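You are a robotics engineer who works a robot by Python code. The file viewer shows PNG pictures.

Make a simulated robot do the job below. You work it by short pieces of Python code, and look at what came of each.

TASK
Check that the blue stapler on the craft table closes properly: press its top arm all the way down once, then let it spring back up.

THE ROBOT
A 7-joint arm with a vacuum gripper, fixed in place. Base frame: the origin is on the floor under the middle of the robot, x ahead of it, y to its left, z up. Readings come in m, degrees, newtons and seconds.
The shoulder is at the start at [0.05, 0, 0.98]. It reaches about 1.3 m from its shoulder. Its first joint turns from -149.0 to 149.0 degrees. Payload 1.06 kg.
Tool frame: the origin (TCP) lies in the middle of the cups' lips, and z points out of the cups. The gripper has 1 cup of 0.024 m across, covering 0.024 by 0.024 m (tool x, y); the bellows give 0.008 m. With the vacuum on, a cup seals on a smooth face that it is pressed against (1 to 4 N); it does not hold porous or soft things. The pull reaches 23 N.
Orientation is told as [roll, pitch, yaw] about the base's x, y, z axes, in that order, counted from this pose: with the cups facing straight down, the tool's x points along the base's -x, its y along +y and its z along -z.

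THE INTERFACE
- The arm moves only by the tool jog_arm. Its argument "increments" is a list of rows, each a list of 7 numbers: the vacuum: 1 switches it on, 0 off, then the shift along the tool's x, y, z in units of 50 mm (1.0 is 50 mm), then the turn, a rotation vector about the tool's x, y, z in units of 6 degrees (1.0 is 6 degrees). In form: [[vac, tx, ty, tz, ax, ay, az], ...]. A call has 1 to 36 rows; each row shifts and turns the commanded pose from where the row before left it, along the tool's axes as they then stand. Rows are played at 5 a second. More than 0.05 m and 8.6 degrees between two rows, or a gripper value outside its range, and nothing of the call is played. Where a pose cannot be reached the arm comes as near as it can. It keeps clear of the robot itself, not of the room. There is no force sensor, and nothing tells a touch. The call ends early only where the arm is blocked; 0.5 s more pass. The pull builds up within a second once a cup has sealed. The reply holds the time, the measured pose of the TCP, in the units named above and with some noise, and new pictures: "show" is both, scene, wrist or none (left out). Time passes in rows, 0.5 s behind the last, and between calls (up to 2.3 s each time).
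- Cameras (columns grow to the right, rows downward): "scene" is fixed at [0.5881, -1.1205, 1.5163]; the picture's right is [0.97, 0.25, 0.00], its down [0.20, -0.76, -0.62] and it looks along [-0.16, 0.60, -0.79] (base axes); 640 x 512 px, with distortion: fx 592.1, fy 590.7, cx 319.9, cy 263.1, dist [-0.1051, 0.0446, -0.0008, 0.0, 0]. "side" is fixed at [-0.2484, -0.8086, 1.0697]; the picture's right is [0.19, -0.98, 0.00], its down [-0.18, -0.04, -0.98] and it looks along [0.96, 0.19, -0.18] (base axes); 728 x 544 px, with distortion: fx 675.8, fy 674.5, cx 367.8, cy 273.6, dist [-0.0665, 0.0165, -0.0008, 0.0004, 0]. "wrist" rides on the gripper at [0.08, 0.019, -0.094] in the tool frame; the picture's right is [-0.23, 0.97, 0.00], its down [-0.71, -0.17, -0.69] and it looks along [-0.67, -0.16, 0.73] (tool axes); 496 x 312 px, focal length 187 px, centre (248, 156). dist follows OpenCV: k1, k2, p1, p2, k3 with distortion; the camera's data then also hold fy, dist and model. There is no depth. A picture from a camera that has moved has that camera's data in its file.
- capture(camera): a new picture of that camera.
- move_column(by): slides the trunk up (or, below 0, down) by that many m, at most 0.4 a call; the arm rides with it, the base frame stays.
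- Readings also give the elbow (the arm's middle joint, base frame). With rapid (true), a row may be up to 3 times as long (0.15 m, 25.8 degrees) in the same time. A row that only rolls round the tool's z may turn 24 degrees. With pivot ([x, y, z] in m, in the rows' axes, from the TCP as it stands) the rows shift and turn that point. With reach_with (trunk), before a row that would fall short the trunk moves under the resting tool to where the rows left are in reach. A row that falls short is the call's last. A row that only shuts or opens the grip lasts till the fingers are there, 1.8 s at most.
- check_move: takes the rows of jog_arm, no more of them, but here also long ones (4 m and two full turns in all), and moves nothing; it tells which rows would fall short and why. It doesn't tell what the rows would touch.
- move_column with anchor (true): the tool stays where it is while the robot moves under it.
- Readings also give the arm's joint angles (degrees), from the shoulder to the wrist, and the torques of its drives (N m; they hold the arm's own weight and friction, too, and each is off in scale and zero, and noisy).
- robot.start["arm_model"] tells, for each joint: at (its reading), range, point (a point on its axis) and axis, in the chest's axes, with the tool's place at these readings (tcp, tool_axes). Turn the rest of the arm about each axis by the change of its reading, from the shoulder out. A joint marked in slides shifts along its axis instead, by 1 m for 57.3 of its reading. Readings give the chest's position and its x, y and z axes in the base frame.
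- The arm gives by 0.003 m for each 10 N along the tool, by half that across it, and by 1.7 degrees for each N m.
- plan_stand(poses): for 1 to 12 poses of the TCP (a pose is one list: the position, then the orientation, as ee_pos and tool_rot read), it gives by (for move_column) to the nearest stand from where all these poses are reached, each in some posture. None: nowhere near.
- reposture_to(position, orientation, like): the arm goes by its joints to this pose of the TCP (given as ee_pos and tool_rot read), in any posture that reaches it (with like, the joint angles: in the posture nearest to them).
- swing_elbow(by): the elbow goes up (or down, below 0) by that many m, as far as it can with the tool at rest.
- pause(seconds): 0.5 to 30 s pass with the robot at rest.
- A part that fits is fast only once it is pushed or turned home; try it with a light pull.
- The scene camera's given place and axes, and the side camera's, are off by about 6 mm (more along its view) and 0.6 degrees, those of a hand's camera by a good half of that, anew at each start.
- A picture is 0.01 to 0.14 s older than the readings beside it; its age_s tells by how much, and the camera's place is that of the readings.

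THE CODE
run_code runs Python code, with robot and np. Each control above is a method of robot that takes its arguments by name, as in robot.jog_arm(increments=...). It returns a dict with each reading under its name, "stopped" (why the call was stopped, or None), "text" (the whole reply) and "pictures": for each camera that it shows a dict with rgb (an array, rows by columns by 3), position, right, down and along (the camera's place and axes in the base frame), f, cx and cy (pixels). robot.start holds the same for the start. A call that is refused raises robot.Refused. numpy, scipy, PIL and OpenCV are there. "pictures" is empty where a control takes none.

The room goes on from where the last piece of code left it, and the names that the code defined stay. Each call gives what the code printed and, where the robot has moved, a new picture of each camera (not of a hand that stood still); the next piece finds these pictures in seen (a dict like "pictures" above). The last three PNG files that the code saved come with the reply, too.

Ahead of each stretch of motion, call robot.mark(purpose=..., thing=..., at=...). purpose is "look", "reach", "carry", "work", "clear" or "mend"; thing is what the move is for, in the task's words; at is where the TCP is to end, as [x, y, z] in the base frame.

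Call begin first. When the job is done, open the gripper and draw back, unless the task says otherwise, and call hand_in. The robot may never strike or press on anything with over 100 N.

Request:
begin()

```text
The code runs in /workdir/runs/start0.
time: 0.0
ee_pos: [0.5745, -0.3752, 1.0151]
tool_rot: [0.0, 0.0, -0.1]
joint angles: [35.6, 109.5, 5.5, 6.1, 0.0, -109.5, -35.6]
joint torques: [0.5, 19.4, 11.43, 6.86, -0.03, -0.21, 0.3]
elbow: [0.4958, -0.3206, 1.175]
trunk travel left (down, up): [-0.475, 0.235]
chest position: [0.001, 0.0008, 0.9798]
chest axes: [[1.0, 0.0002, 0.0], [-0.0002, 1.0, 0.0], [0.0, 0.0, 1.0]]
at 0 s; pictures: scene, wrist, side
```

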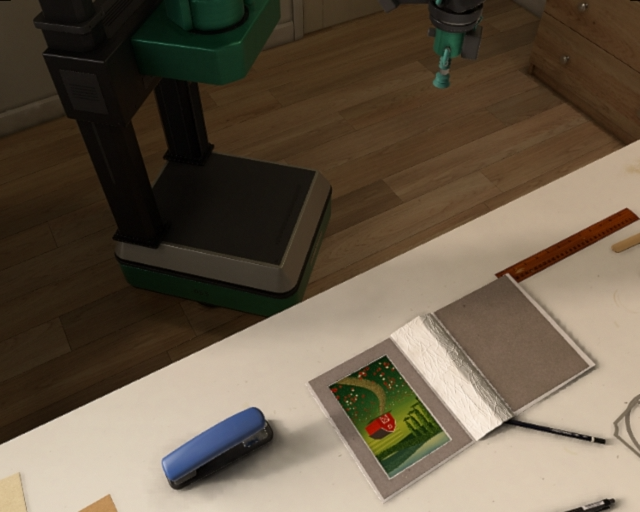

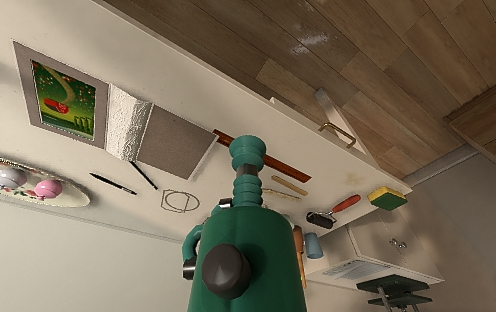

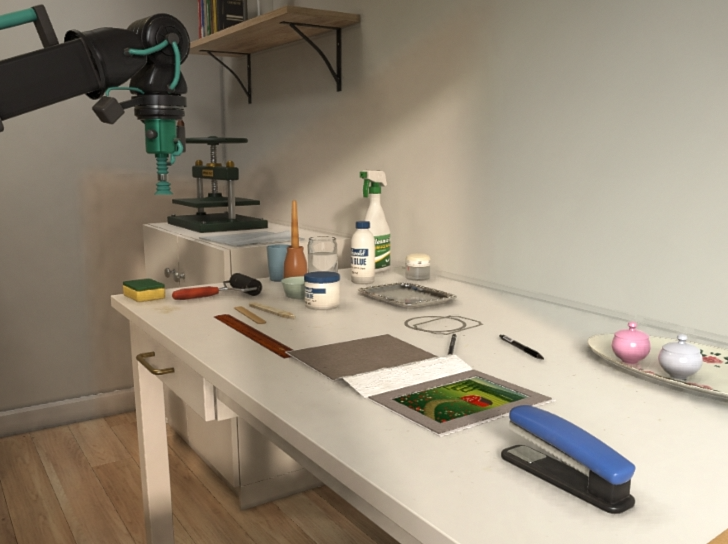

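```python
import numpy as np, cv2
from PIL import Image
print(robot.start.keys())
print(robot.start['arm_model'])
P=robot.start['pictures']
for k,v in P.items():
    print(k,{a:b for a,b in v.items() if a!='rgb'}, v['rgb'].shape)
def crop(img,box,s,name):
    x0,y0,x1,y1=box
    im=Image.fromarray(img[y0:y1,x0:x1]).resize(((x1-x0)*s,(y1-y0)*s),Image.BICUBIC)
    im.save(name)
crop(P['scene']['rgb'],(150,390,290,505),7,'a.png')
crop(P['side']['rgb'],(490,395,650,525),6,'b.png')
```

```text
dict_keys(['stopped', 'text', 'time', 'ee_pos', 'tool_rot', 'joint angles', 'joint torques', 'elbow', 'trunk travel left (down, up)', 'chest position', 'chest axes', 'pictures', 'arm_model'])
{'at': [35.59, 109.5, 5.54, 6.1, 0.0, -109.5, -35.6], 'range': [[-147.0, 147.0], [38.0, 138.0], [0.0, 18.0], [0.0, 18.0], [-164.0, 164.0], [-115.0, 115.0], [-172.0, 172.0]], 'point': [[0.05, 0.0, -0.1299], [0.05, 0.0, 0.0001], [0.4002, -0.2506, 0.1526], [0.4972, -0.32, 0.1948], [0.4972, -0.32, 0.1948], [0.5738, -0.3748, 0.2282], [0.5738, -0.3748, 0.1632]], 'axis': [[0.0, 0.0, -1.0], [-0.582, -0.8132, 0.0], [0.7666, -0.5486, 0.3338], [0.7666, -0.5486, 0.3338], [0.7666, -0.5486, 0.3338], [-0.582, -0.8132, 0.0001], [0.0, -0.0001, -1.0]], 'slides': [False, False, True, True, False, False, False], 'tcp': [0.5738, -0.3748, 0.0352], 'tool_axes': [[-1.0, -0.0002, 0.0], [-0.0002, 1.0, -0.0001], [0.0, -0.0001, -1.0]]}
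scene {'position': array([ 0.5881, -1.1205,  1.5163]), 'right': array([0.9676, 0.2526, 0.    ]), 'down': array([ 0.1986, -0.7606, -0.618 ]), 'along': array([-0.1561,  0.598 , -0.7861]), 'f': 592.1, 'cx': 319.9, 'cy': 263.1, 'fy': 590.7, 'dist': array([-0.1051,  0.0446, -0.0008,  0.    ,  0.    ]), 'model': 'radial', 'age_s': 0.081} (512, 640, 3)
wrist {'position': array([ 0.4961, -0.355 ,  1.1093]), 'right': array([ 0.2352,  0.9719, -0.    ]), 'down': array([ 0.7086, -0.1715,  0.6844]), 'along': array([ 0.6653, -0.1611, -0.729 ]), 'f': 186.9, 'cx': 248.0, 'cy': 156.0, 'age_s': 0.072} (312, 496, 3)
side {'position': array([-0.2484, -0.8086,  1.0697]), 'right': array([ 0.1922, -0.9814,  0.    ]), 'down': array([-0.1812, -0.0355, -0.9828]), 'along': array([ 0.9645,  0.1889, -0.1846]), 'f': 675.8, 'cx': 367.8, 'cy': 273.6, 'fy': 674.5, 'dist': array([-0.0665,  0.0165, -0.0008,  0.0004,  0.    ]), 'model': 'radial', 'age_s': 0.094} (544, 728, 3)
at 0 s; pictures: a.png, b.png
```

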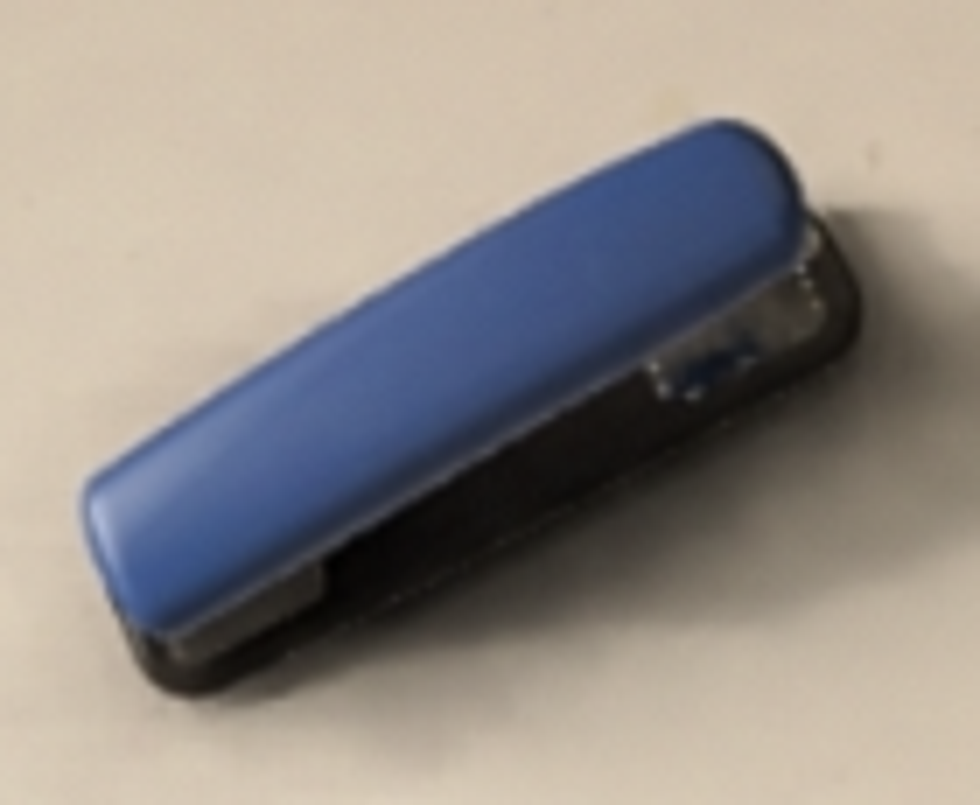

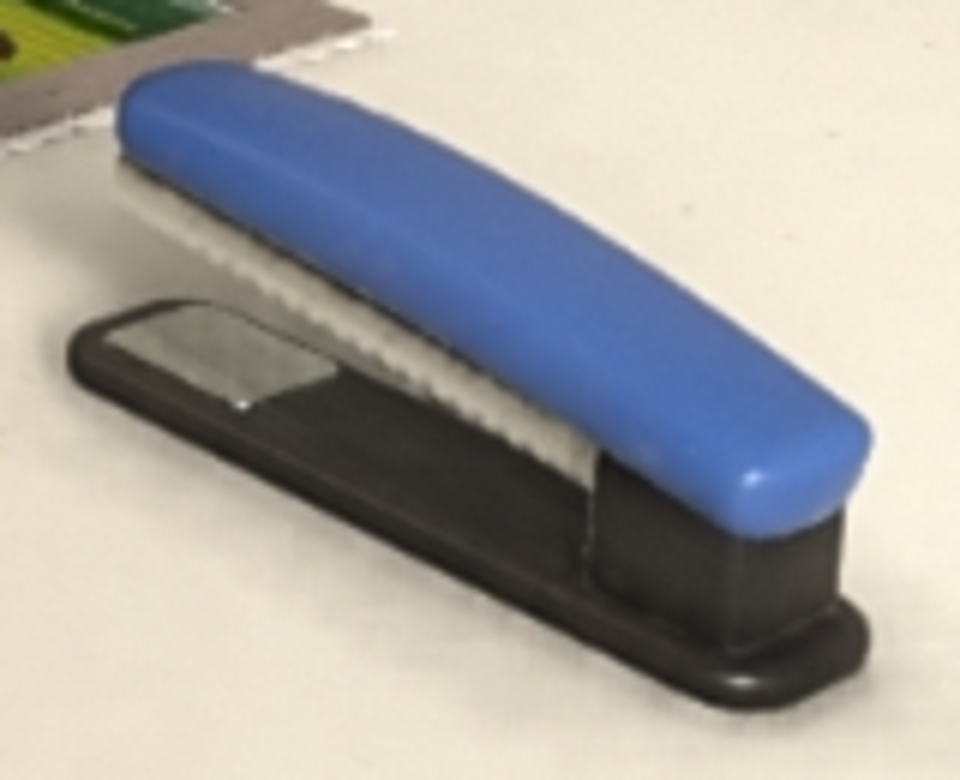

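```python
def K(c): return np.array([[c['f'],0,c['cx']],[0,c.get('fy',c['f']),c['cy']],[0,0,1.]])
def Rm(c):
    R=np.array([c['right'],c['down'],c['along']],float)
    u,s,vt=np.linalg.svd(R); return u@vt
def D(c): return np.array(c.get('dist',np.zeros(5)),float)
def ray(c,uv):
    n=cv2.undistortPoints(np.array([[uv]],float),K(c),D(c))[0,0]
    d=Rm(c).T@np.array([n[0],n[1],1]); return np.array(c['position'],float),d/np.linalg.norm(d)
def proj(c,X):
    X=np.atleast_2d(np.array(X,float)); Y=(X-c['position'])@Rm(c).T
    return cv2.projectPoints(Y,np.zeros(3),np.zeros(3),K(c),D(c))[0][:,0]
def tri(*obs):
    A=np.zeros((3,3));b=np.zeros(3);rs=[]
    for c,uv in obs:
        o,d=ray(c,uv);M=np.eye(3)-np.outer(d,d);A+=M;b+=M@o;rs.append((M,o))
    X=np.linalg.solve(A,b);return X,[float(np.linalg.norm(M@(X-o))) for M,o in rs]
def onz(c,uv,z):
    o,d=ray(c,uv);return o+d*(z-o[2])/d[2]
S,Q,W=P['scene'],P['side'],P['wrist']
np.set_printoptions(precision=4,suppress=True)
avg={}
for n in ['scene','side','wrist']:
    ims=[robot.capture(camera=n)['pictures'][n]['rgb'].astype(float) for i in range(6)]
    avg[n]=np.clip(np.mean(ims,0),0,255).astype(np.uint8)
for n,(a,b) in dict(cup=((441.5,85),(163.5,193)),book1=((308,382.5),(440,435.5)),book2=((385,501),(555,401)),book3=((596,365),(387,334.5)),book4=((508,274),(286,351)),ruler=((628,208.5),(215,316)),pen=((606,442),(454,334)),anvil=((150+672/7,390+395/7),(490+335/6,395+372/6))).items():
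    print(n,tri((S,a),(Q,b)))
print(proj(S,robot.start['ee_pos']),proj(Q,robot.start['ee_pos']))
crop(avg['scene'],(410,20,480,100),10,'a.png')
crop(avg['side'],(130,130,200,210),10,'b.png')
crop(avg['wrist'],(0,0,496,312),3,'c.png')
```

```text
cup (array([ 0.5749, -0.3723,  1.0104]), [0.0003809566343535843, 0.0003809566343535938])
book1 (array([ 0.4738, -0.7507,  0.7464]), [0.0004126770136988932, 0.0004126770136990629])
book2 (array([ 0.613 , -0.8881,  0.7445]), [0.000815654339636058, 0.0008156543396362012])
book3 (array([ 0.8813, -0.6204,  0.7466]), [0.0015515398979702025, 0.00155153989797018])
book4 (array([ 0.7401, -0.4821,  0.7501]), [0.00016190011731867306, 0.00016190011731872164])
ruler (array([ 0.9511, -0.268 ,  0.7449]), [0.000800256377442207, 0.000800256377442074])
pen (array([ 0.8929, -0.7387,  0.7491]), [0.0010666243924492601, 0.0010666243924491244])
anvil (array([ 0.4204, -0.8658,  0.7547]), [0.000565561384419813, 0.0005655613844202402])
[[441.4278  83.117 ]] [[165.38   189.7332]]
at 0 s; pictures: a.png, b.png, c.png
```

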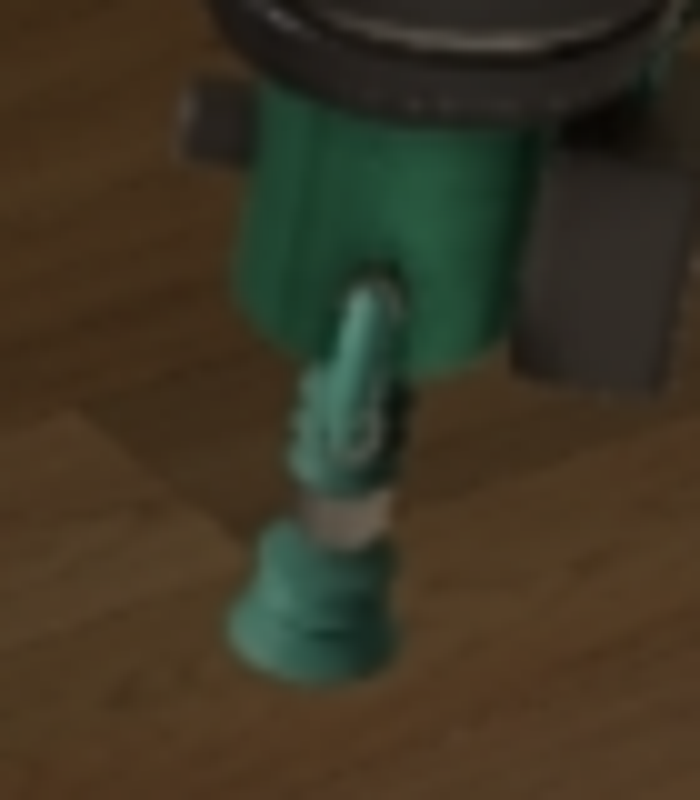

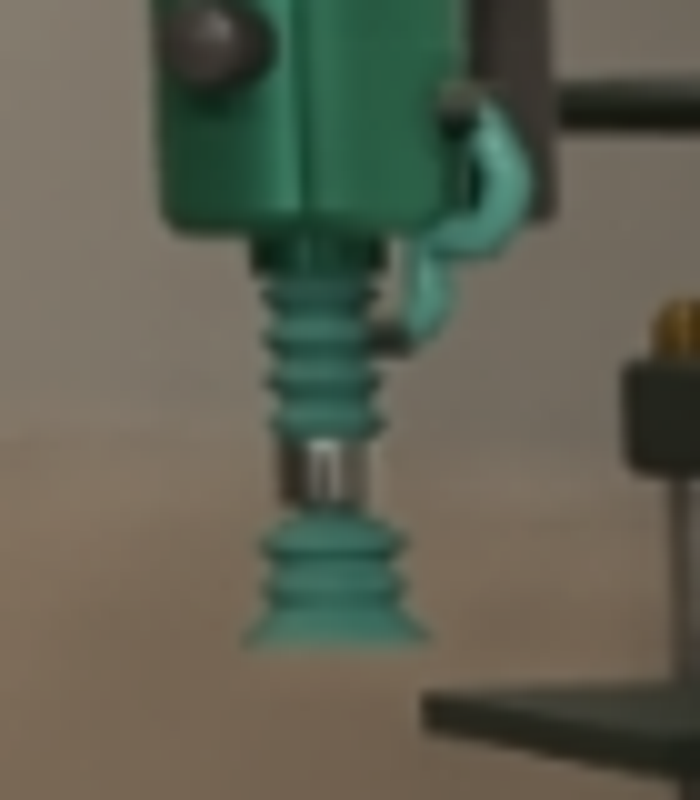

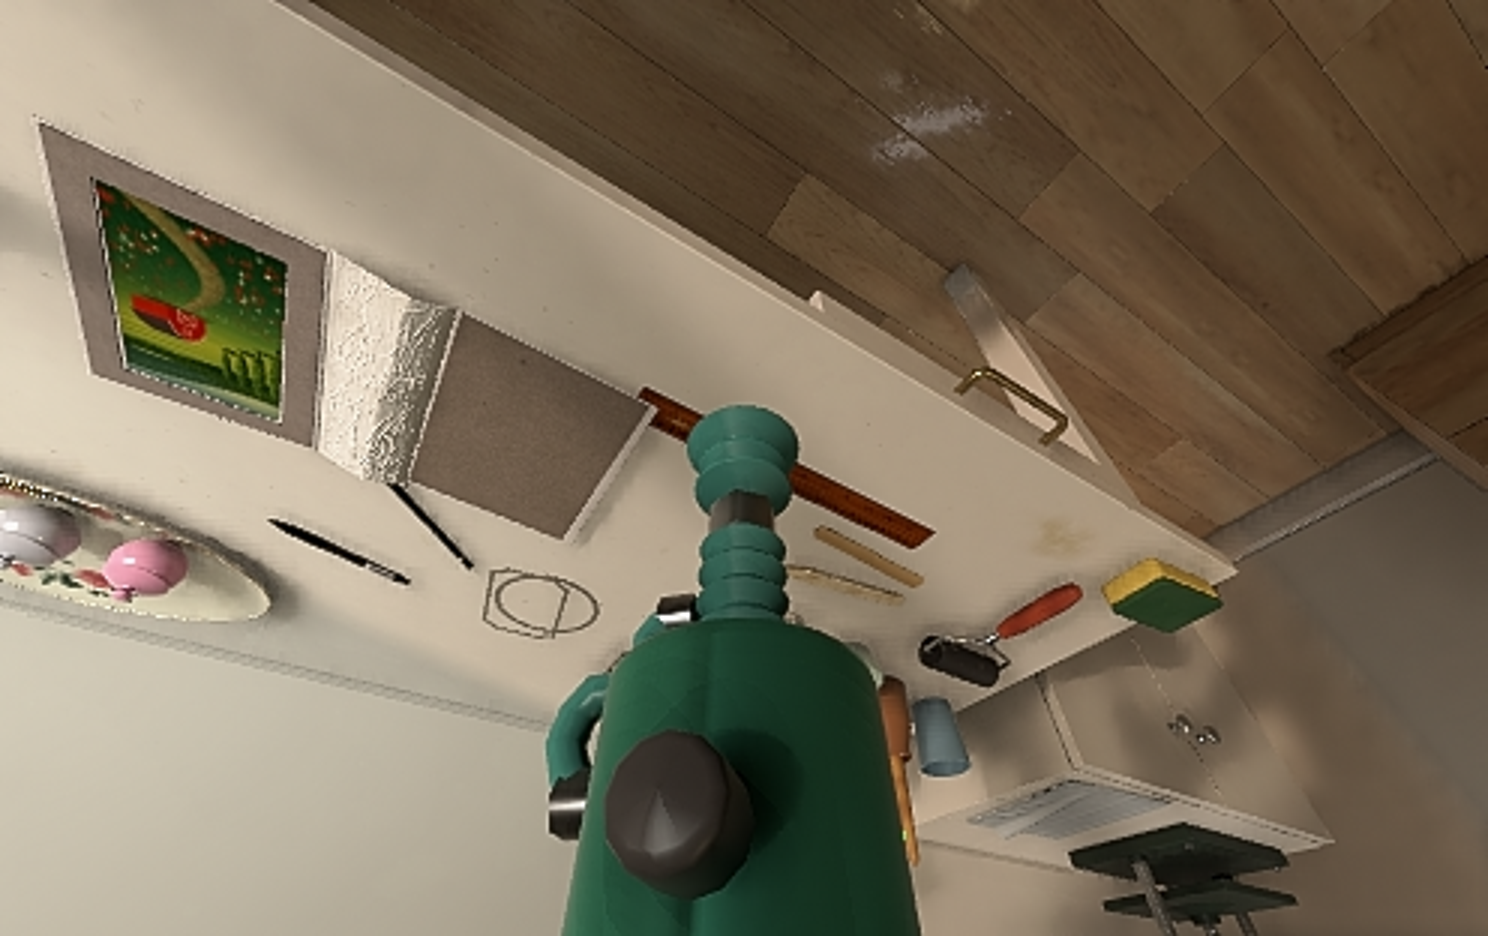

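```python
def gridcrop(img,box,s,name,pts=None,gamma=0.75,step=10):
    x0,y0,x1,y1=box
    im=cv2.resize(img[y0:y1,x0:x1],None,fx=s,fy=s,interpolation=cv2.INTER_CUBIC)
    im=(255*(im/255.)**gamma).astype(np.uint8).copy()
    f=lambda u,v:(int(round((u-x0+.5)*s)),int(round((v-y0+.5)*s)))
    for u in range((x0//step+1)*step,x1,step):
        cv2.line(im,f(u,y0),(f(u,y0)[0],14),(255,0,0),1);cv2.putText(im,str(u),(f(u,y0)[0]-12,26),0,.4,(255,0,0),1)
        for v in range((y0//step+1)*step,y1,step): cv2.circle(im,f(u,v),1,(255,0,0),-1)
    for v in range((y0//step+1)*step,y1,step): cv2.putText(im,str(v),(2,f(x0,v)[1]+4),0,.4,(255,0,0),1)
    if pts is not None:
        for p in pts: cv2.circle(im,f(*p),2,(0,255,0),-1)
    Image.fromarray(im).save(name)
gridcrop(avg['scene'],(150,395,290,500),9,'a.png')
gridcrop(avg['side'],(490,395,650,525),8,'b.png')
```

```text
at 0 s; pictures: a.png, b.png
```

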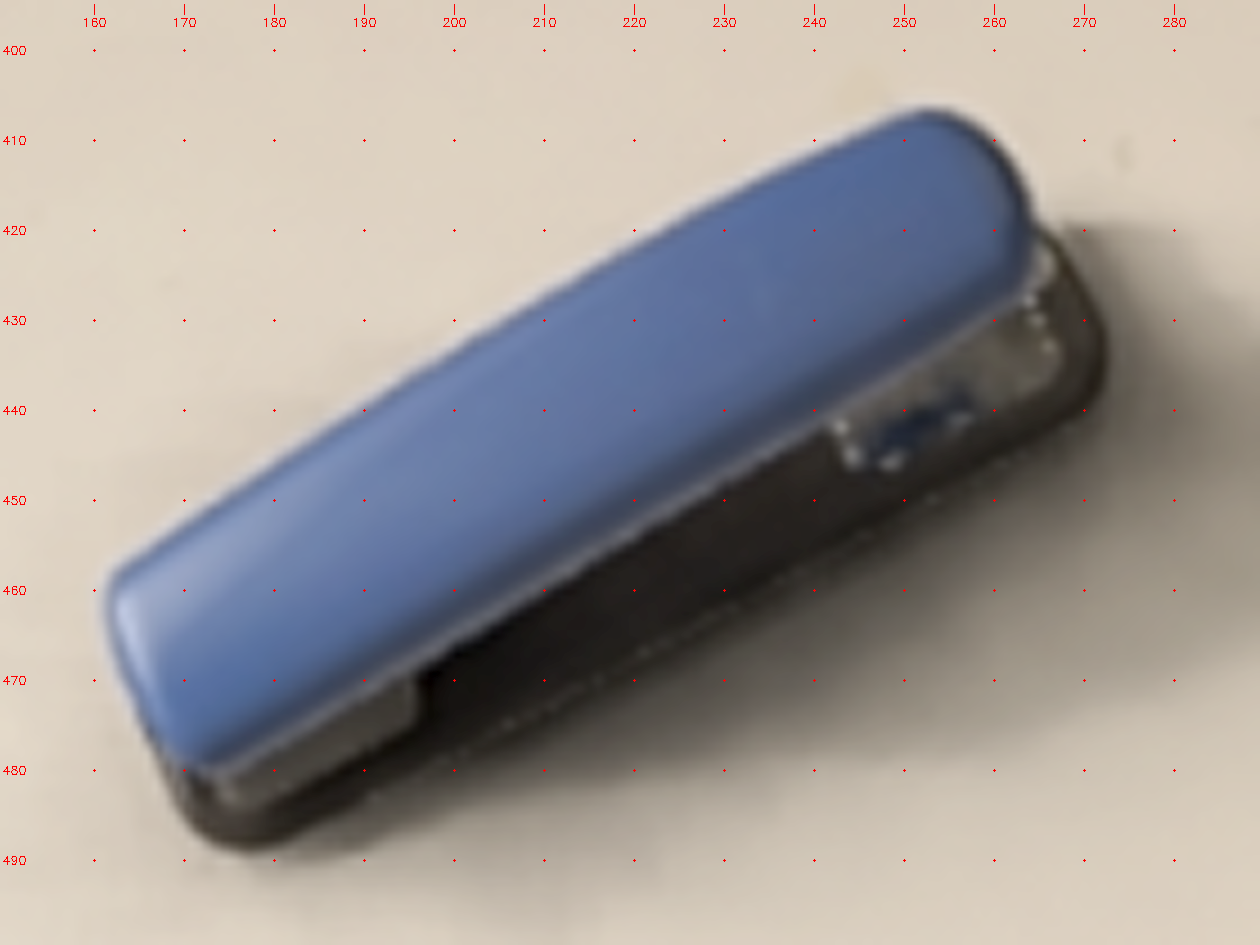

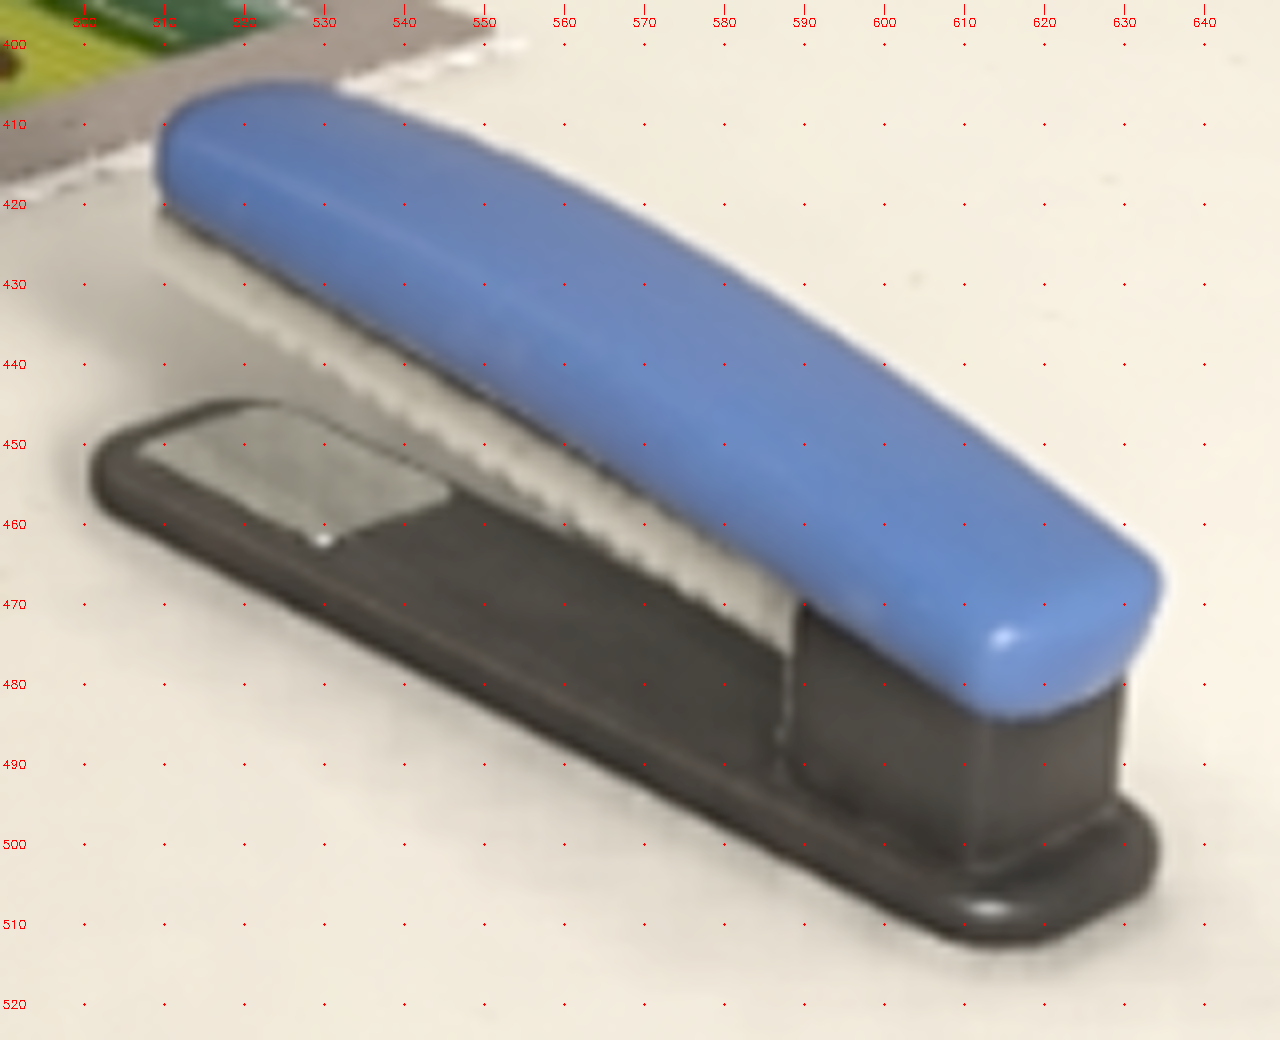

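```python
for n,(a,b) in dict(anv_rr=((244.5,446.5),(546,455.7)),anv_fr=((267,436.5),(525,445)),blk_rr=((175,484.5),(629,495.5)),toprr=((170,476),(633,466)),toprl=((164,460),(614,473)),topfl=((252,408),(511,412))).items():
    print(n,tri((S,a),(Q,b)))
zt=.7547
for n,uv in dict(anv_rl=(529.8,462.5),anv_fl=(506.5,451),anv_rr=(546,455.7),anv_fr=(525,445)).items(): print(n,onz(Q,uv,zt))
for n,uv in dict(blk_rl=(612,503),blk_fl=(588,492),blk_rr=(629,495.5)).items(): print(n,onz(Q,uv,zt-.001))
print('base left edge',[onz(Q,uv,.7455) for uv in [(505,459.5),(540,477.5),(570,493),(605,510.7)]])
print('base right edge',[onz(S,uv,.7455) for uv in [(182,487.5),(220,467.8),(268,441.5)]])
```

```text
anv_rr (array([ 0.419 , -0.8664,  0.7566]), [0.0012050442394237698, 0.0012050442394236844])
anv_fr (array([ 0.4435, -0.8455,  0.7558]), [0.0007977645913904178, 0.0007977645913903585])
blk_rr (array([ 0.3492, -0.9376,  0.7558]), [0.001708526462011674, 0.0017085264620112326])
toprr (array([ 0.3484, -0.9376,  0.7861]), [0.0007459145426209889, 0.0007459145426206933])
toprl (array([ 0.3328, -0.9194,  0.7851]), [0.0016017112949510749, 0.0016017112949508322])
topfl (array([ 0.4215, -0.829 ,  0.8009]), [0.0014075005558781407, 0.001407500555878279])
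anv_rl [ 0.4052 -0.8484  0.7547]
anv_fl [ 0.4282 -0.8252  0.7547]
anv_rr [ 0.424  -0.8657  0.7547]
anv_fr [ 0.4467 -0.8449  0.7547]
blk_rl [ 0.3374 -0.9193  0.7537]
blk_fl [ 0.3546 -0.9001  0.7537]
blk_rr [ 0.3541 -0.937   0.7537]
base left edge [array([ 0.4269, -0.824 ,  0.7455]), array([ 0.3924, -0.8585,  0.7455]), array([ 0.3654, -0.8852,  0.7455]), array([ 0.3373, -0.9137,  0.7455])]
base right edge [array([ 0.3559, -0.9381,  0.7455]), array([ 0.3946, -0.9002,  0.7455]), array([ 0.4448, -0.849 ,  0.7455])]
at 0 s; pictures: none, as the robot has not moved
```

```python
O=np.array([.4235,-.8465,0]);th=np.radians(45.3)
U=np.array([np.cos(th),np.sin(th),0]);V=np.array([-np.sin(th),np.cos(th),0]);Z=np.array([0,0,1.])
def onv(c,uv,v):
    o,d=ray(c,uv);X=o+d*((v-(o-O)@V)/(d@V));return np.array([(X-O)@U,v,X[2]])
print('side top (far edge)')
for uv in [(526,404.7),(540,408),(560,417),(580,428.2),(600,440.7),(620,455),(632,463.5)]: print(onv(Q,uv,-.011))
print('side top near crease')
for uv in [(513,411.5),(530,419),(550,429.5),(570,441.5),(590,455),(614,473)]: print(onv(Q,uv,.013))
print('side cap lower edge')
for uv in [(510,420.5),(530,432),(550,444),(570,456.5),(590,469),(610,482.5)]: print(onv(Q,uv,.015))
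print('mag lower edge')
for uv in [(509,427),(530,440.5),(550,453.5),(570,466),(587,476)]: print(onv(Q,uv,.011))
print('scene top (left edge)')
for uv in [(251,406.5),(240,411),(220,421.8),(200,433.5),(180,446.5),(163,458)]: print(onv(S,uv,.013))
print('scene lower cap edge')
for uv in [(262,427),(240,440.5),(220,452.5),(200,464.5),(175,479)]: print(onv(S,uv,-.015))
for n,X in dict(a=[0.419,-0.8664,0.7566],b=[0.4435,-0.8455,0.7558],c=[0.3492,-0.9376,0.7558],d=[0.3484,-0.9376,0.7861],e=[0.3328,-0.9194,0.7851],f=[0.4215,-0.829,0.8009]).items():
    X=np.array(X);print(n,(X-O)@U,(X-O)@V,X[2])
print(robot.plan_stand(poses=[[.42,-.85,.86,0,0,0],[.42,-.85,.77,0,0,0],[.42,-.85,.77,0,0,-30]]))
```

```text
side top (far edge)
[ 0.0152 -0.011   0.8026]
[-0.004  -0.011   0.8052]
[-0.0304 -0.011   0.8042]
[-0.0554 -0.011   0.8011]
[-0.0793 -0.011   0.7968]
[-0.1021 -0.011   0.791 ]
[-0.1152 -0.011   0.7877]
side top near crease
[0.0108 0.013  0.8021]
[-0.0125  0.013   0.8018]
[-0.0386  0.013   0.7998]
[-0.0633  0.013   0.7965]
[-0.0868  0.013   0.7918]
[-0.1136  0.013   0.7849]
side cap lower edge
[0.0125 0.015  0.7921]
[-0.0152  0.015   0.7893]
[-0.0414  0.015   0.7862]
[-0.0661  0.015   0.7827]
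[-0.0895  0.015   0.7794]
[-0.1118  0.015   0.7754]
mag lower edge
[0.0172 0.011  0.7822]
[-0.0123  0.011   0.778 ]
[-0.0388  0.011   0.774 ]
[-0.0638  0.011   0.7708]
[-0.0839  0.011   0.7688]
scene top (left edge)
[0.0091 0.013  0.806 ]
[-0.0063  0.013   0.8094]
[-0.0347  0.013   0.8083]
[-0.0632  0.013   0.8048]
[-0.092   0.013   0.7976]
[-0.1168  0.013   0.7903]
scene lower cap edge
[ 0.0096 -0.015   0.796 ]
[-0.0224 -0.015   0.7909]
[-0.0512 -0.015   0.787 ]
[-0.0796 -0.015   0.783 ]
[-0.1146 -0.015   0.7794]
a -0.017310185692719762 -0.010798956953500501 0.7566
b 0.014778693530083082 -0.013512594774649358 0.7558
c -0.11701605848865002 -0.011266856517273549 0.7558
d -0.11757877425089842 -0.010698216938175138 0.7861
e -0.11561518119025382 0.013192038445394709 0.7851
f 0.01103220138715641 0.013731006246929854 0.8009
{'stopped': None, 'text': 'by: 0.0', 'by': 0.0, 'pictures': {}}
at 0 s; pictures: scene, wrist, side
```

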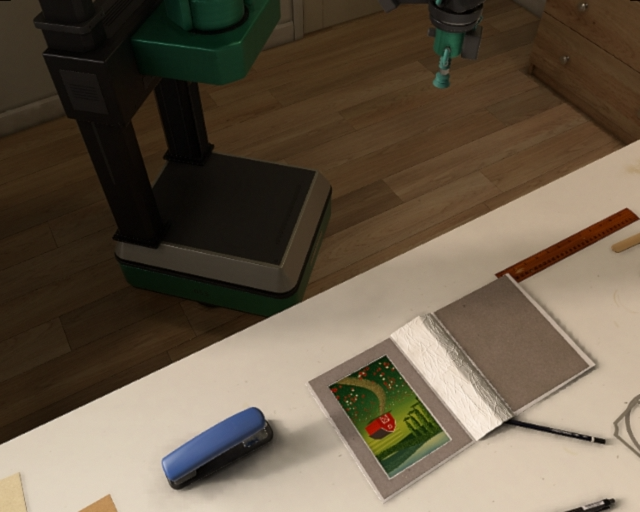

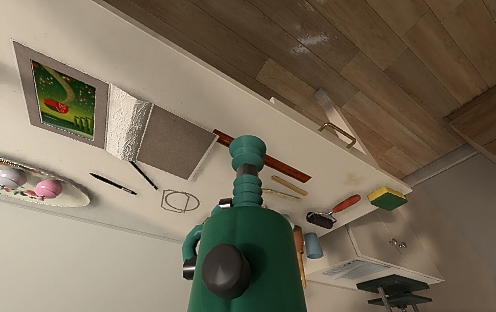

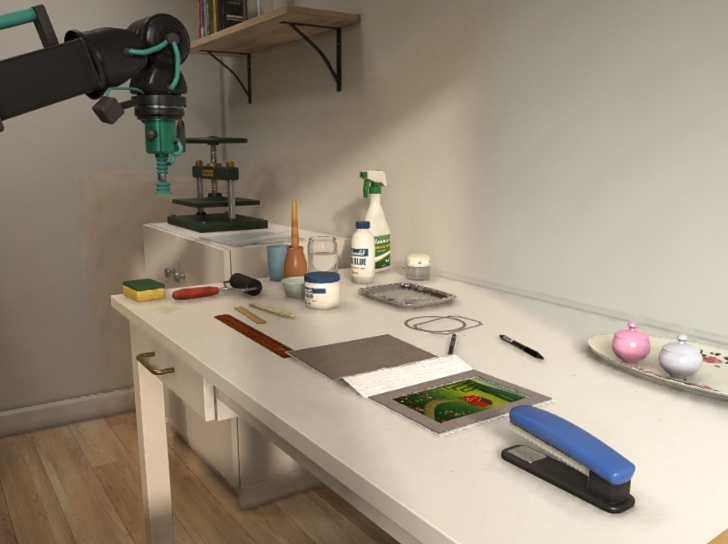

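```python
from scipy.spatial.transform import Rotation as Rot
R0=np.diag([-1.,1,-1])
def Rtool(rpy): return Rot.from_euler('xyz',rpy,degrees=True).as_matrix()@R0
cmd_p=np.array([0.5745,-0.3750,1.0151]);cmd_R=Rtool([0,0,0])
def rows_for(poses,p,R):
    rows=[]
    for q,Rq in poses:
        t=R.T@(q-p)/.05; a=np.degrees(Rot.from_matrix(R.T@Rq).as_rotvec())/6
        rows.append([0]+[float(x) for x in t]+[float(x) for x in a]);p,R=q,Rq
    return rows
def play(poses,show=None):
    global cmd_p,cmd_R
    rows=rows_for(poses,cmd_p,cmd_R)
    r=robot.jog_arm(increments=rows,**({'show':show} if show else {}))
    cmd_p,cmd_R=poses[-1]
    print(r['text']);print('cmd',cmd_p,'meas-cmd',np.array(r['ee_pos'])-cmd_p)
    return r
hover=O-0.004*U+Z*0.842
p0=cmd_p.copy();c1=p0+(hover-p0)*.45+Z*.04;c2=hover+Z*.075
ts=np.linspace(0,1,400)[:,None]
B=(1-ts)**3*p0+3*(1-ts)**2*ts*c1+3*(1-ts)*ts**2*c2+ts**3*hover
L=np.r_[0,np.cumsum(np.linalg.norm(np.diff(B,axis=0),axis=1))]
N=18;poses=[]
for i in range(1,N+1):
    s=(1-np.cos(np.pi*i/N))/2
    poses.append((np.array([np.interp(s*L[-1],L,B[:,k]) for k in range(3)]),Rtool([0,0,-30*s])))
rows=rows_for(poses,cmd_p,cmd_R)
print(np.max(np.linalg.norm(np.array(rows)[:,1:4],axis=1)))
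chk=robot.check_move(increments=rows);print(chk['text'])
```

```text
0.9434653690085337
every row is in reach
at 0 s; pictures: scene, wrist, side
```

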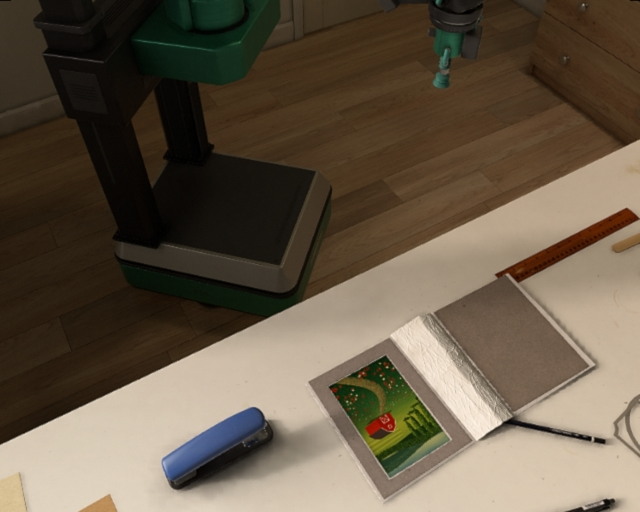

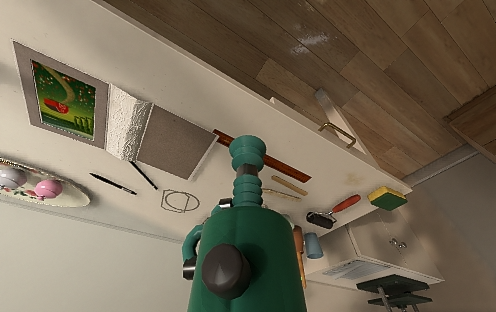

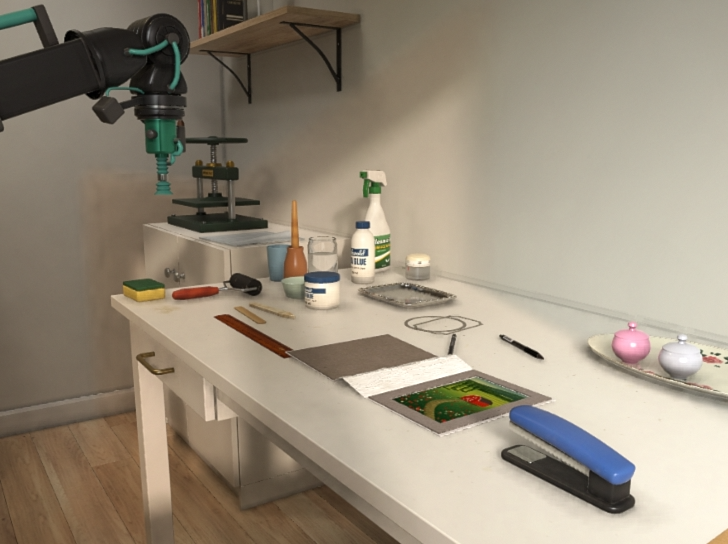

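```python
robot.mark(purpose='reach',thing='blue stapler',at=[float(x) for x in hover])
r_h=play(poses)
```

```text
time: 4.0
ee_pos: [0.4202, -0.8494, 0.8426]
tool_rot: [0.2, -0.1, -29.9]
joint angles: [66.5, 93.4, 12.6, 13.1, 0.2, -93.4, -36.6]
joint torques: [0.44, 27.84, 1.66, 0.19, -0.01, -0.19, 0.29]
elbow: [0.3814, -0.7557, 1.0283]
joints allow a turn about the tool's z of: [200.0, -130.0]
trunk travel left (down, up): [-0.475, 0.235]
chest position: [0.0009, 0.0007, 0.9798]
chest axes: [[1.0, 0.0, 0.0001], [0.0, 1.0, 0.0001], [-0.0001, -0.0001, 1.0]]
cmd [ 0.4207 -0.8493  0.842 ] meas-cmd [-0.0005 -0.0001  0.0006]
at 4 s; pictures: scene, wrist, side
```

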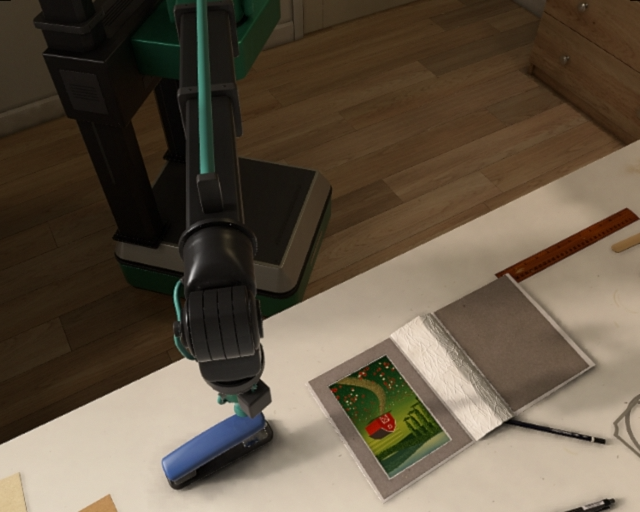

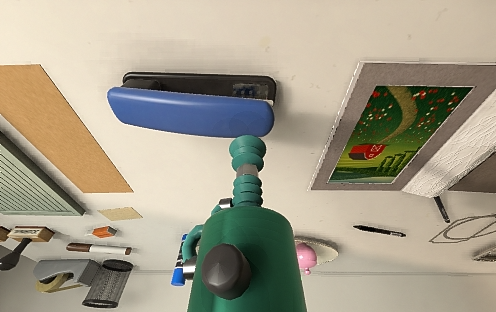

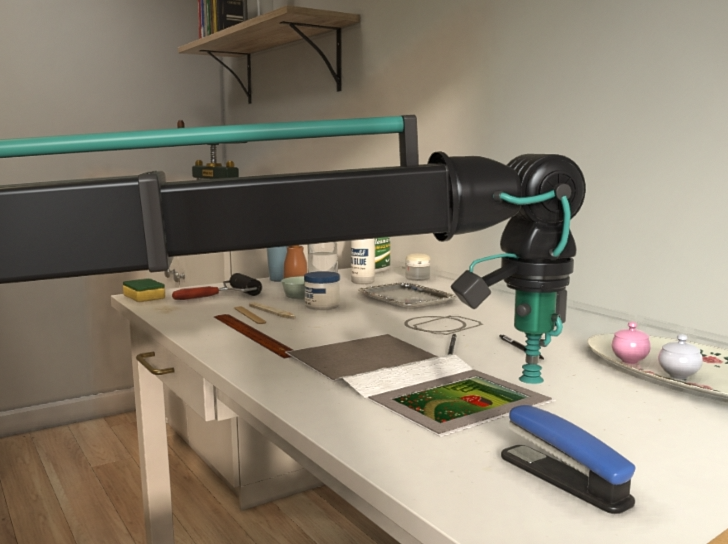

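```python
def grab(n,k=5):
    cs=[robot.capture(camera=n)['pictures'][n] for i in range(k)]
    c=dict(cs[0]);c['rgb']=np.clip(np.mean([x['rgb'].astype(float) for x in cs],0),0,255).astype(np.uint8)
    for key in ['position','right','down','along']: c[key]=np.mean([x[key] for x in cs],0)
    return c
H={n:grab(n) for n in ['scene','side','wrist']}
ee=np.array(r_h['ee_pos'])
print(proj(S,ee),proj(Q,ee),proj(H['wrist'],ee))
print(robot.capture(camera='side')['text'])
gridcrop(H['scene']['rgb'],(200,370,290,450),11,'a.png',pts=proj(S,ee))
gridcrop(H['side']['rgb'],(490,340,600,470),8,'b.png',pts=proj(Q,ee))
gridcrop(H['wrist']['rgb'],(95,60,295,180),7,'c.png',pts=proj(H['wrist'],[ee]+[O+U*u+Z*z for u,z in [(-.004,.809),(-.05,.806),(-.11,.793),(.015,.806)]]))
```

```text
[[243.0331 407.3406]] [[534.6171 375.7921]] [[246.9748 148.7785]]
taken
at 4 s; pictures: a.png, b.png, c.png
```

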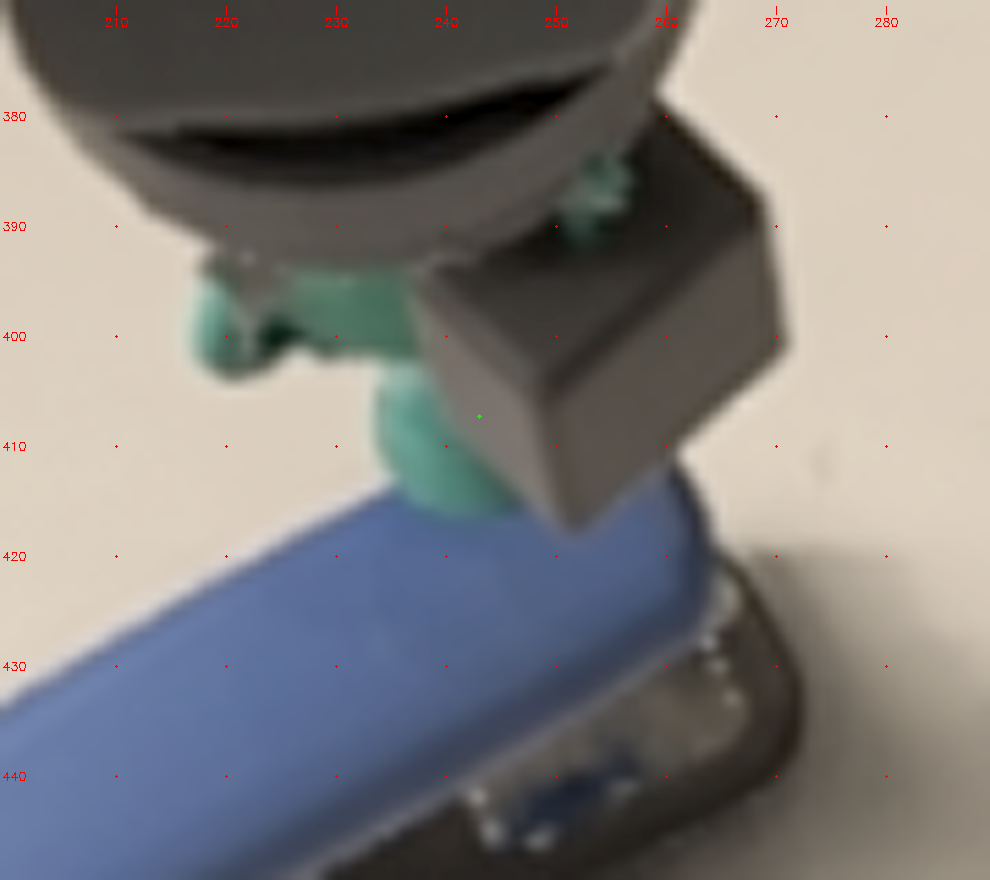

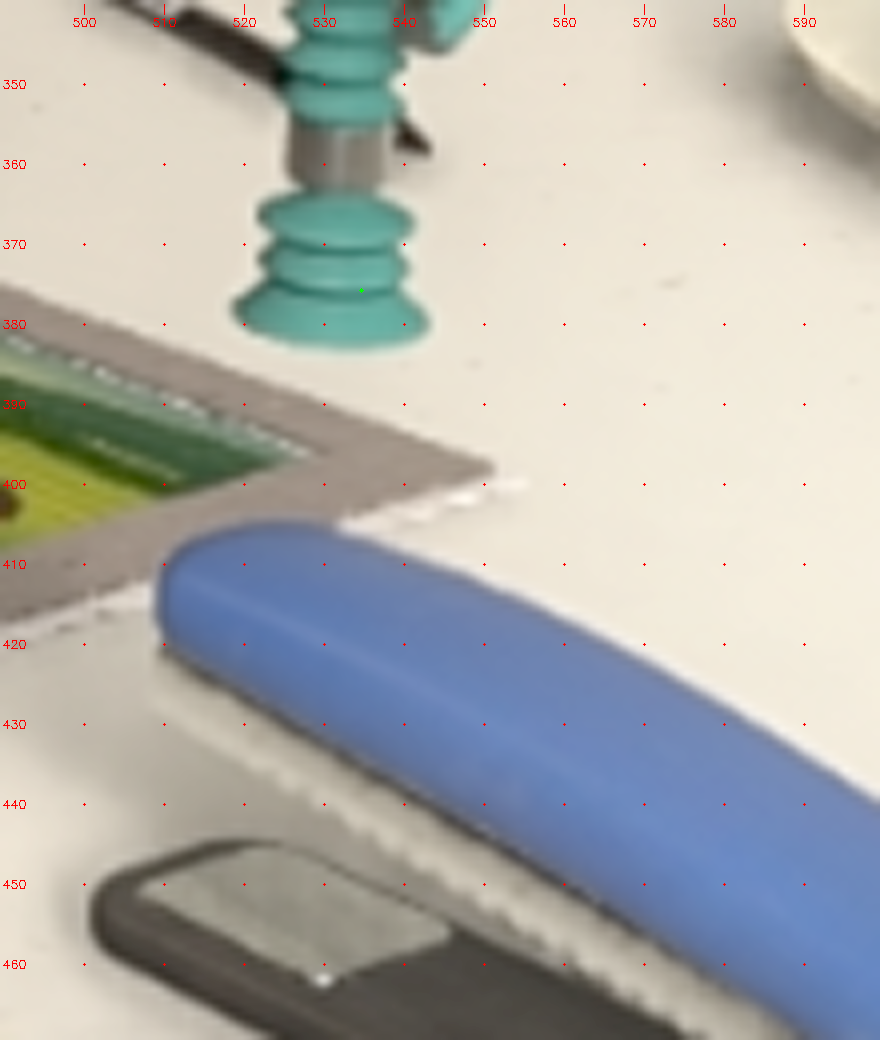

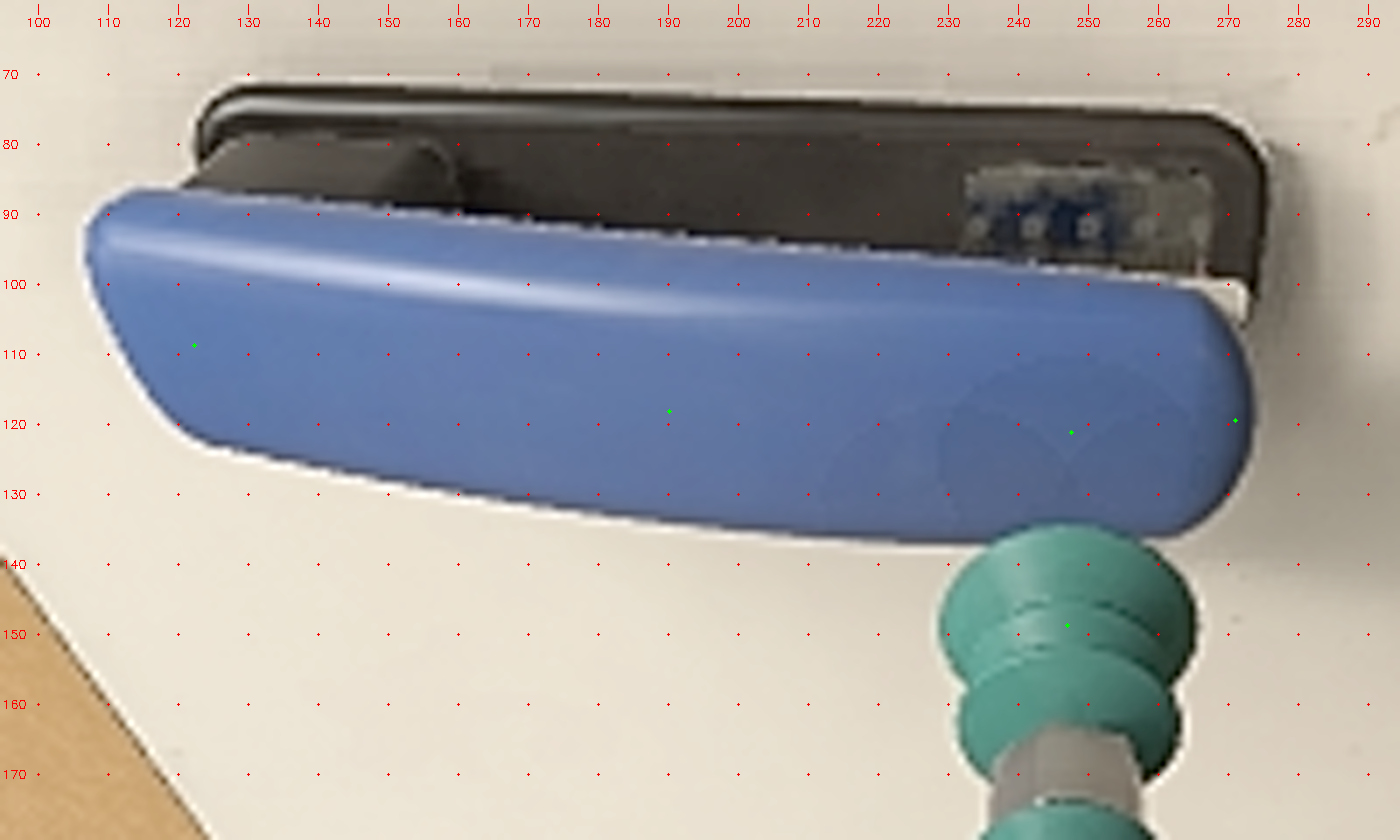

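```python
Q2=dict(Q);Q2['cx']-=3.8;Q2['cy']+=3.0
Wh=H['wrist']
def loc(X): return np.array([(X-O)@U,(X-O)@V,X[2]])
for n,obs in dict(anv_rr=((S,(244.5,446.5)),(Q2,(546,455.7))),anv_fr=((S,(267,436.5)),(Q2,(525,445))),blk_rr=((S,(175,484.5)),(Q2,(629,495.5))),
   anv_rl=((Wh,(232.7,83.7)),(Q2,(529.8,462.5))),anv_fl=((Wh,(267.7,84.5)),(Q2,(506.5,451))),blk_fl=((Wh,(158,79)),(Q2,(588,492))),
   magfl=((Wh,(272.5,99.5)),(Q2,(509,427)))).items():
    X,e=tri(*obs);print(n,loc(X),e)
for v in [-.011,-.013,-.015,-.017]:
    print('v',v,'side',[onv(Q2,uv,v) for uv in [(540,408),(560,417)]],'wrist',[onv(Wh,uv,v) for uv in [(240,137),(210,135.8)]])
for v in [.009,.011,.013,.015]:
    print('v',v,'cap low edge: side',[onv(Q2,uv,v) for uv in [(530,432),(570,456.5)]],'wrist',[onv(Wh,uv,v) for uv in [(235,98),(175,92)]])
print('scene top',[onv(S,uv,.011) for uv in [(240,411),(220,421.8)]])
print('scene low',[onv(S,uv,-.017) for uv in [(240,440.5),(220,452.5)]])
print(loc(ee))
```

```text
anv_rr [-0.0186 -0.0131  0.7604] [1.3580560704773166e-05, 1.3580560704786182e-05]
anv_fr [ 0.0133 -0.0158  0.7598] [0.0004126762905482901, 0.000412676290548124]
blk_rr [-0.118  -0.0132  0.7591] [0.000468252919010493, 0.0004682529190105221]
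anv_rl [-0.0179  0.0097  0.7591] [0.0004577905257402206, 0.0004577905257404007]
anv_fl [0.0154 0.0092 0.7587] [0.00017156676390320025, 0.00017156676390365198]
blk_fl [-0.0893  0.0109  0.7574] [0.0009034453500953368, 0.0009034453500953641]
magfl [0.0174 0.006  0.7841] [0.0004974689188520326, 0.0004974689188519994]
v -0.011 side [array([-0.0088, -0.011 ,  0.81  ]), array([-0.0348, -0.011 ,  0.809 ])] wrist [array([-0.0098, -0.011 ,  0.8153]), array([-0.0342, -0.011 ,  0.8143])]
v -0.013 side [array([-0.0071, -0.013 ,  0.809 ]), array([-0.0332, -0.013 ,  0.8079])] wrist [array([-0.0099, -0.013 ,  0.8127]), array([-0.0348, -0.013 ,  0.8117])]
v -0.015 side [array([-0.0054, -0.015 ,  0.808 ]), array([-0.0316, -0.015 ,  0.8069])] wrist [array([-0.01  , -0.015 ,  0.8101]), array([-0.0354, -0.015 ,  0.8091])]
v -0.017 side [array([-0.0037, -0.017 ,  0.807 ]), array([-0.03  , -0.017 ,  0.8059])] wrist [array([-0.0101, -0.017 ,  0.8075]), array([-0.036 , -0.017 ,  0.8065])]
v 0.009 cap low edge: side [array([-0.0147,  0.009 ,  0.7908]), array([-0.0656,  0.009 ,  0.7839])] wrist [array([-0.0146,  0.009 ,  0.7879]), array([-0.0674,  0.009 ,  0.7786])]
v 0.011 cap low edge: side [array([-0.0164,  0.011 ,  0.7919]), array([-0.0671,  0.011 ,  0.7851])] wrist [array([-0.0144,  0.011 ,  0.7919]), array([-0.0657,  0.011 ,  0.7829])]
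v 0.013 cap low edge: side [array([-0.0182,  0.013 ,  0.7931]), array([-0.0686,  0.013 ,  0.7862])] wrist [array([-0.0141,  0.013 ,  0.796 ]), array([-0.064 ,  0.013 ,  0.7873])]
v 0.015 cap low edge: side [array([-0.0199,  0.015 ,  0.7942]), array([-0.0702,  0.015 ,  0.7874])] wrist [array([-0.0139,  0.015 ,  0.8001]), array([-0.0623,  0.015 ,  0.7916])]
scene top [array([-0.0068,  0.011 ,  0.8138]), array([-0.035 ,  0.011 ,  0.8127])]
scene low [array([-0.0228, -0.017 ,  0.7958]), array([-0.0513, -0.017 ,  0.7919])]
[-0.0044  0.0003  0.8426]
at 4 s; pictures: none, as the robot has not moved
```

```python
def Pt(u,v,z): return O+U*u+V*v+Z*z
Rw=Rtool([0,0,-30])
way=[(-.0047,-.001,.836),(-.0055,-.002,.827),(-.006,-.0025,.818),(-.006,-.0025,.811),(-.0055,-.0025,.805),(-.0047,-.0025,.799),(-.004,-.0025,.794),(-.0034,-.0025,.789),(-.003,-.0025,.785),(-.0028,-.0025,.782)]
robot.mark(purpose='work',thing="blue stapler's top arm",at=[float(x) for x in Pt(*way[-1])])
r1=play([(Pt(*w),Rw) for w in way])
A={n:grab(n,3) for n in ['side','wrist']}
gridcrop(A['side']['rgb'],(490,385,650,525),8,'b.png')
gridcrop(A['wrist']['rgb'],(65,70,305,200),6,'c.png')
```

```text
time: 6.4
ee_pos: [0.4239, -0.85, 0.7858]
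tool_rot: [0.1, -0.2, -29.9]
joint angles: [66.3, 89.8, 12.6, 13.1, 0.1, -89.7, -36.4]
joint torques: [2.55, 21.49, 2.26, 1.03, -0.62, 0.16, 0.43]
elbow: [0.3836, -0.7589, 0.9761]
joints allow a turn about the tool's z of: [200.0, -130.0]
trunk travel left (down, up): [-0.475, 0.235]
chest position: [0.0008, 0.0013, 0.9799]
chest axes: [[1.0, 0.0003, 0.0002], [-0.0003, 1.0, -0.0006], [-0.0002, 0.0006, 1.0]]
cmd [ 0.4233 -0.8502  0.782 ] meas-cmd [0.0006 0.0002 0.0038]
at 6 s; pictures: scene, wrist, side, b.png, c.png
```

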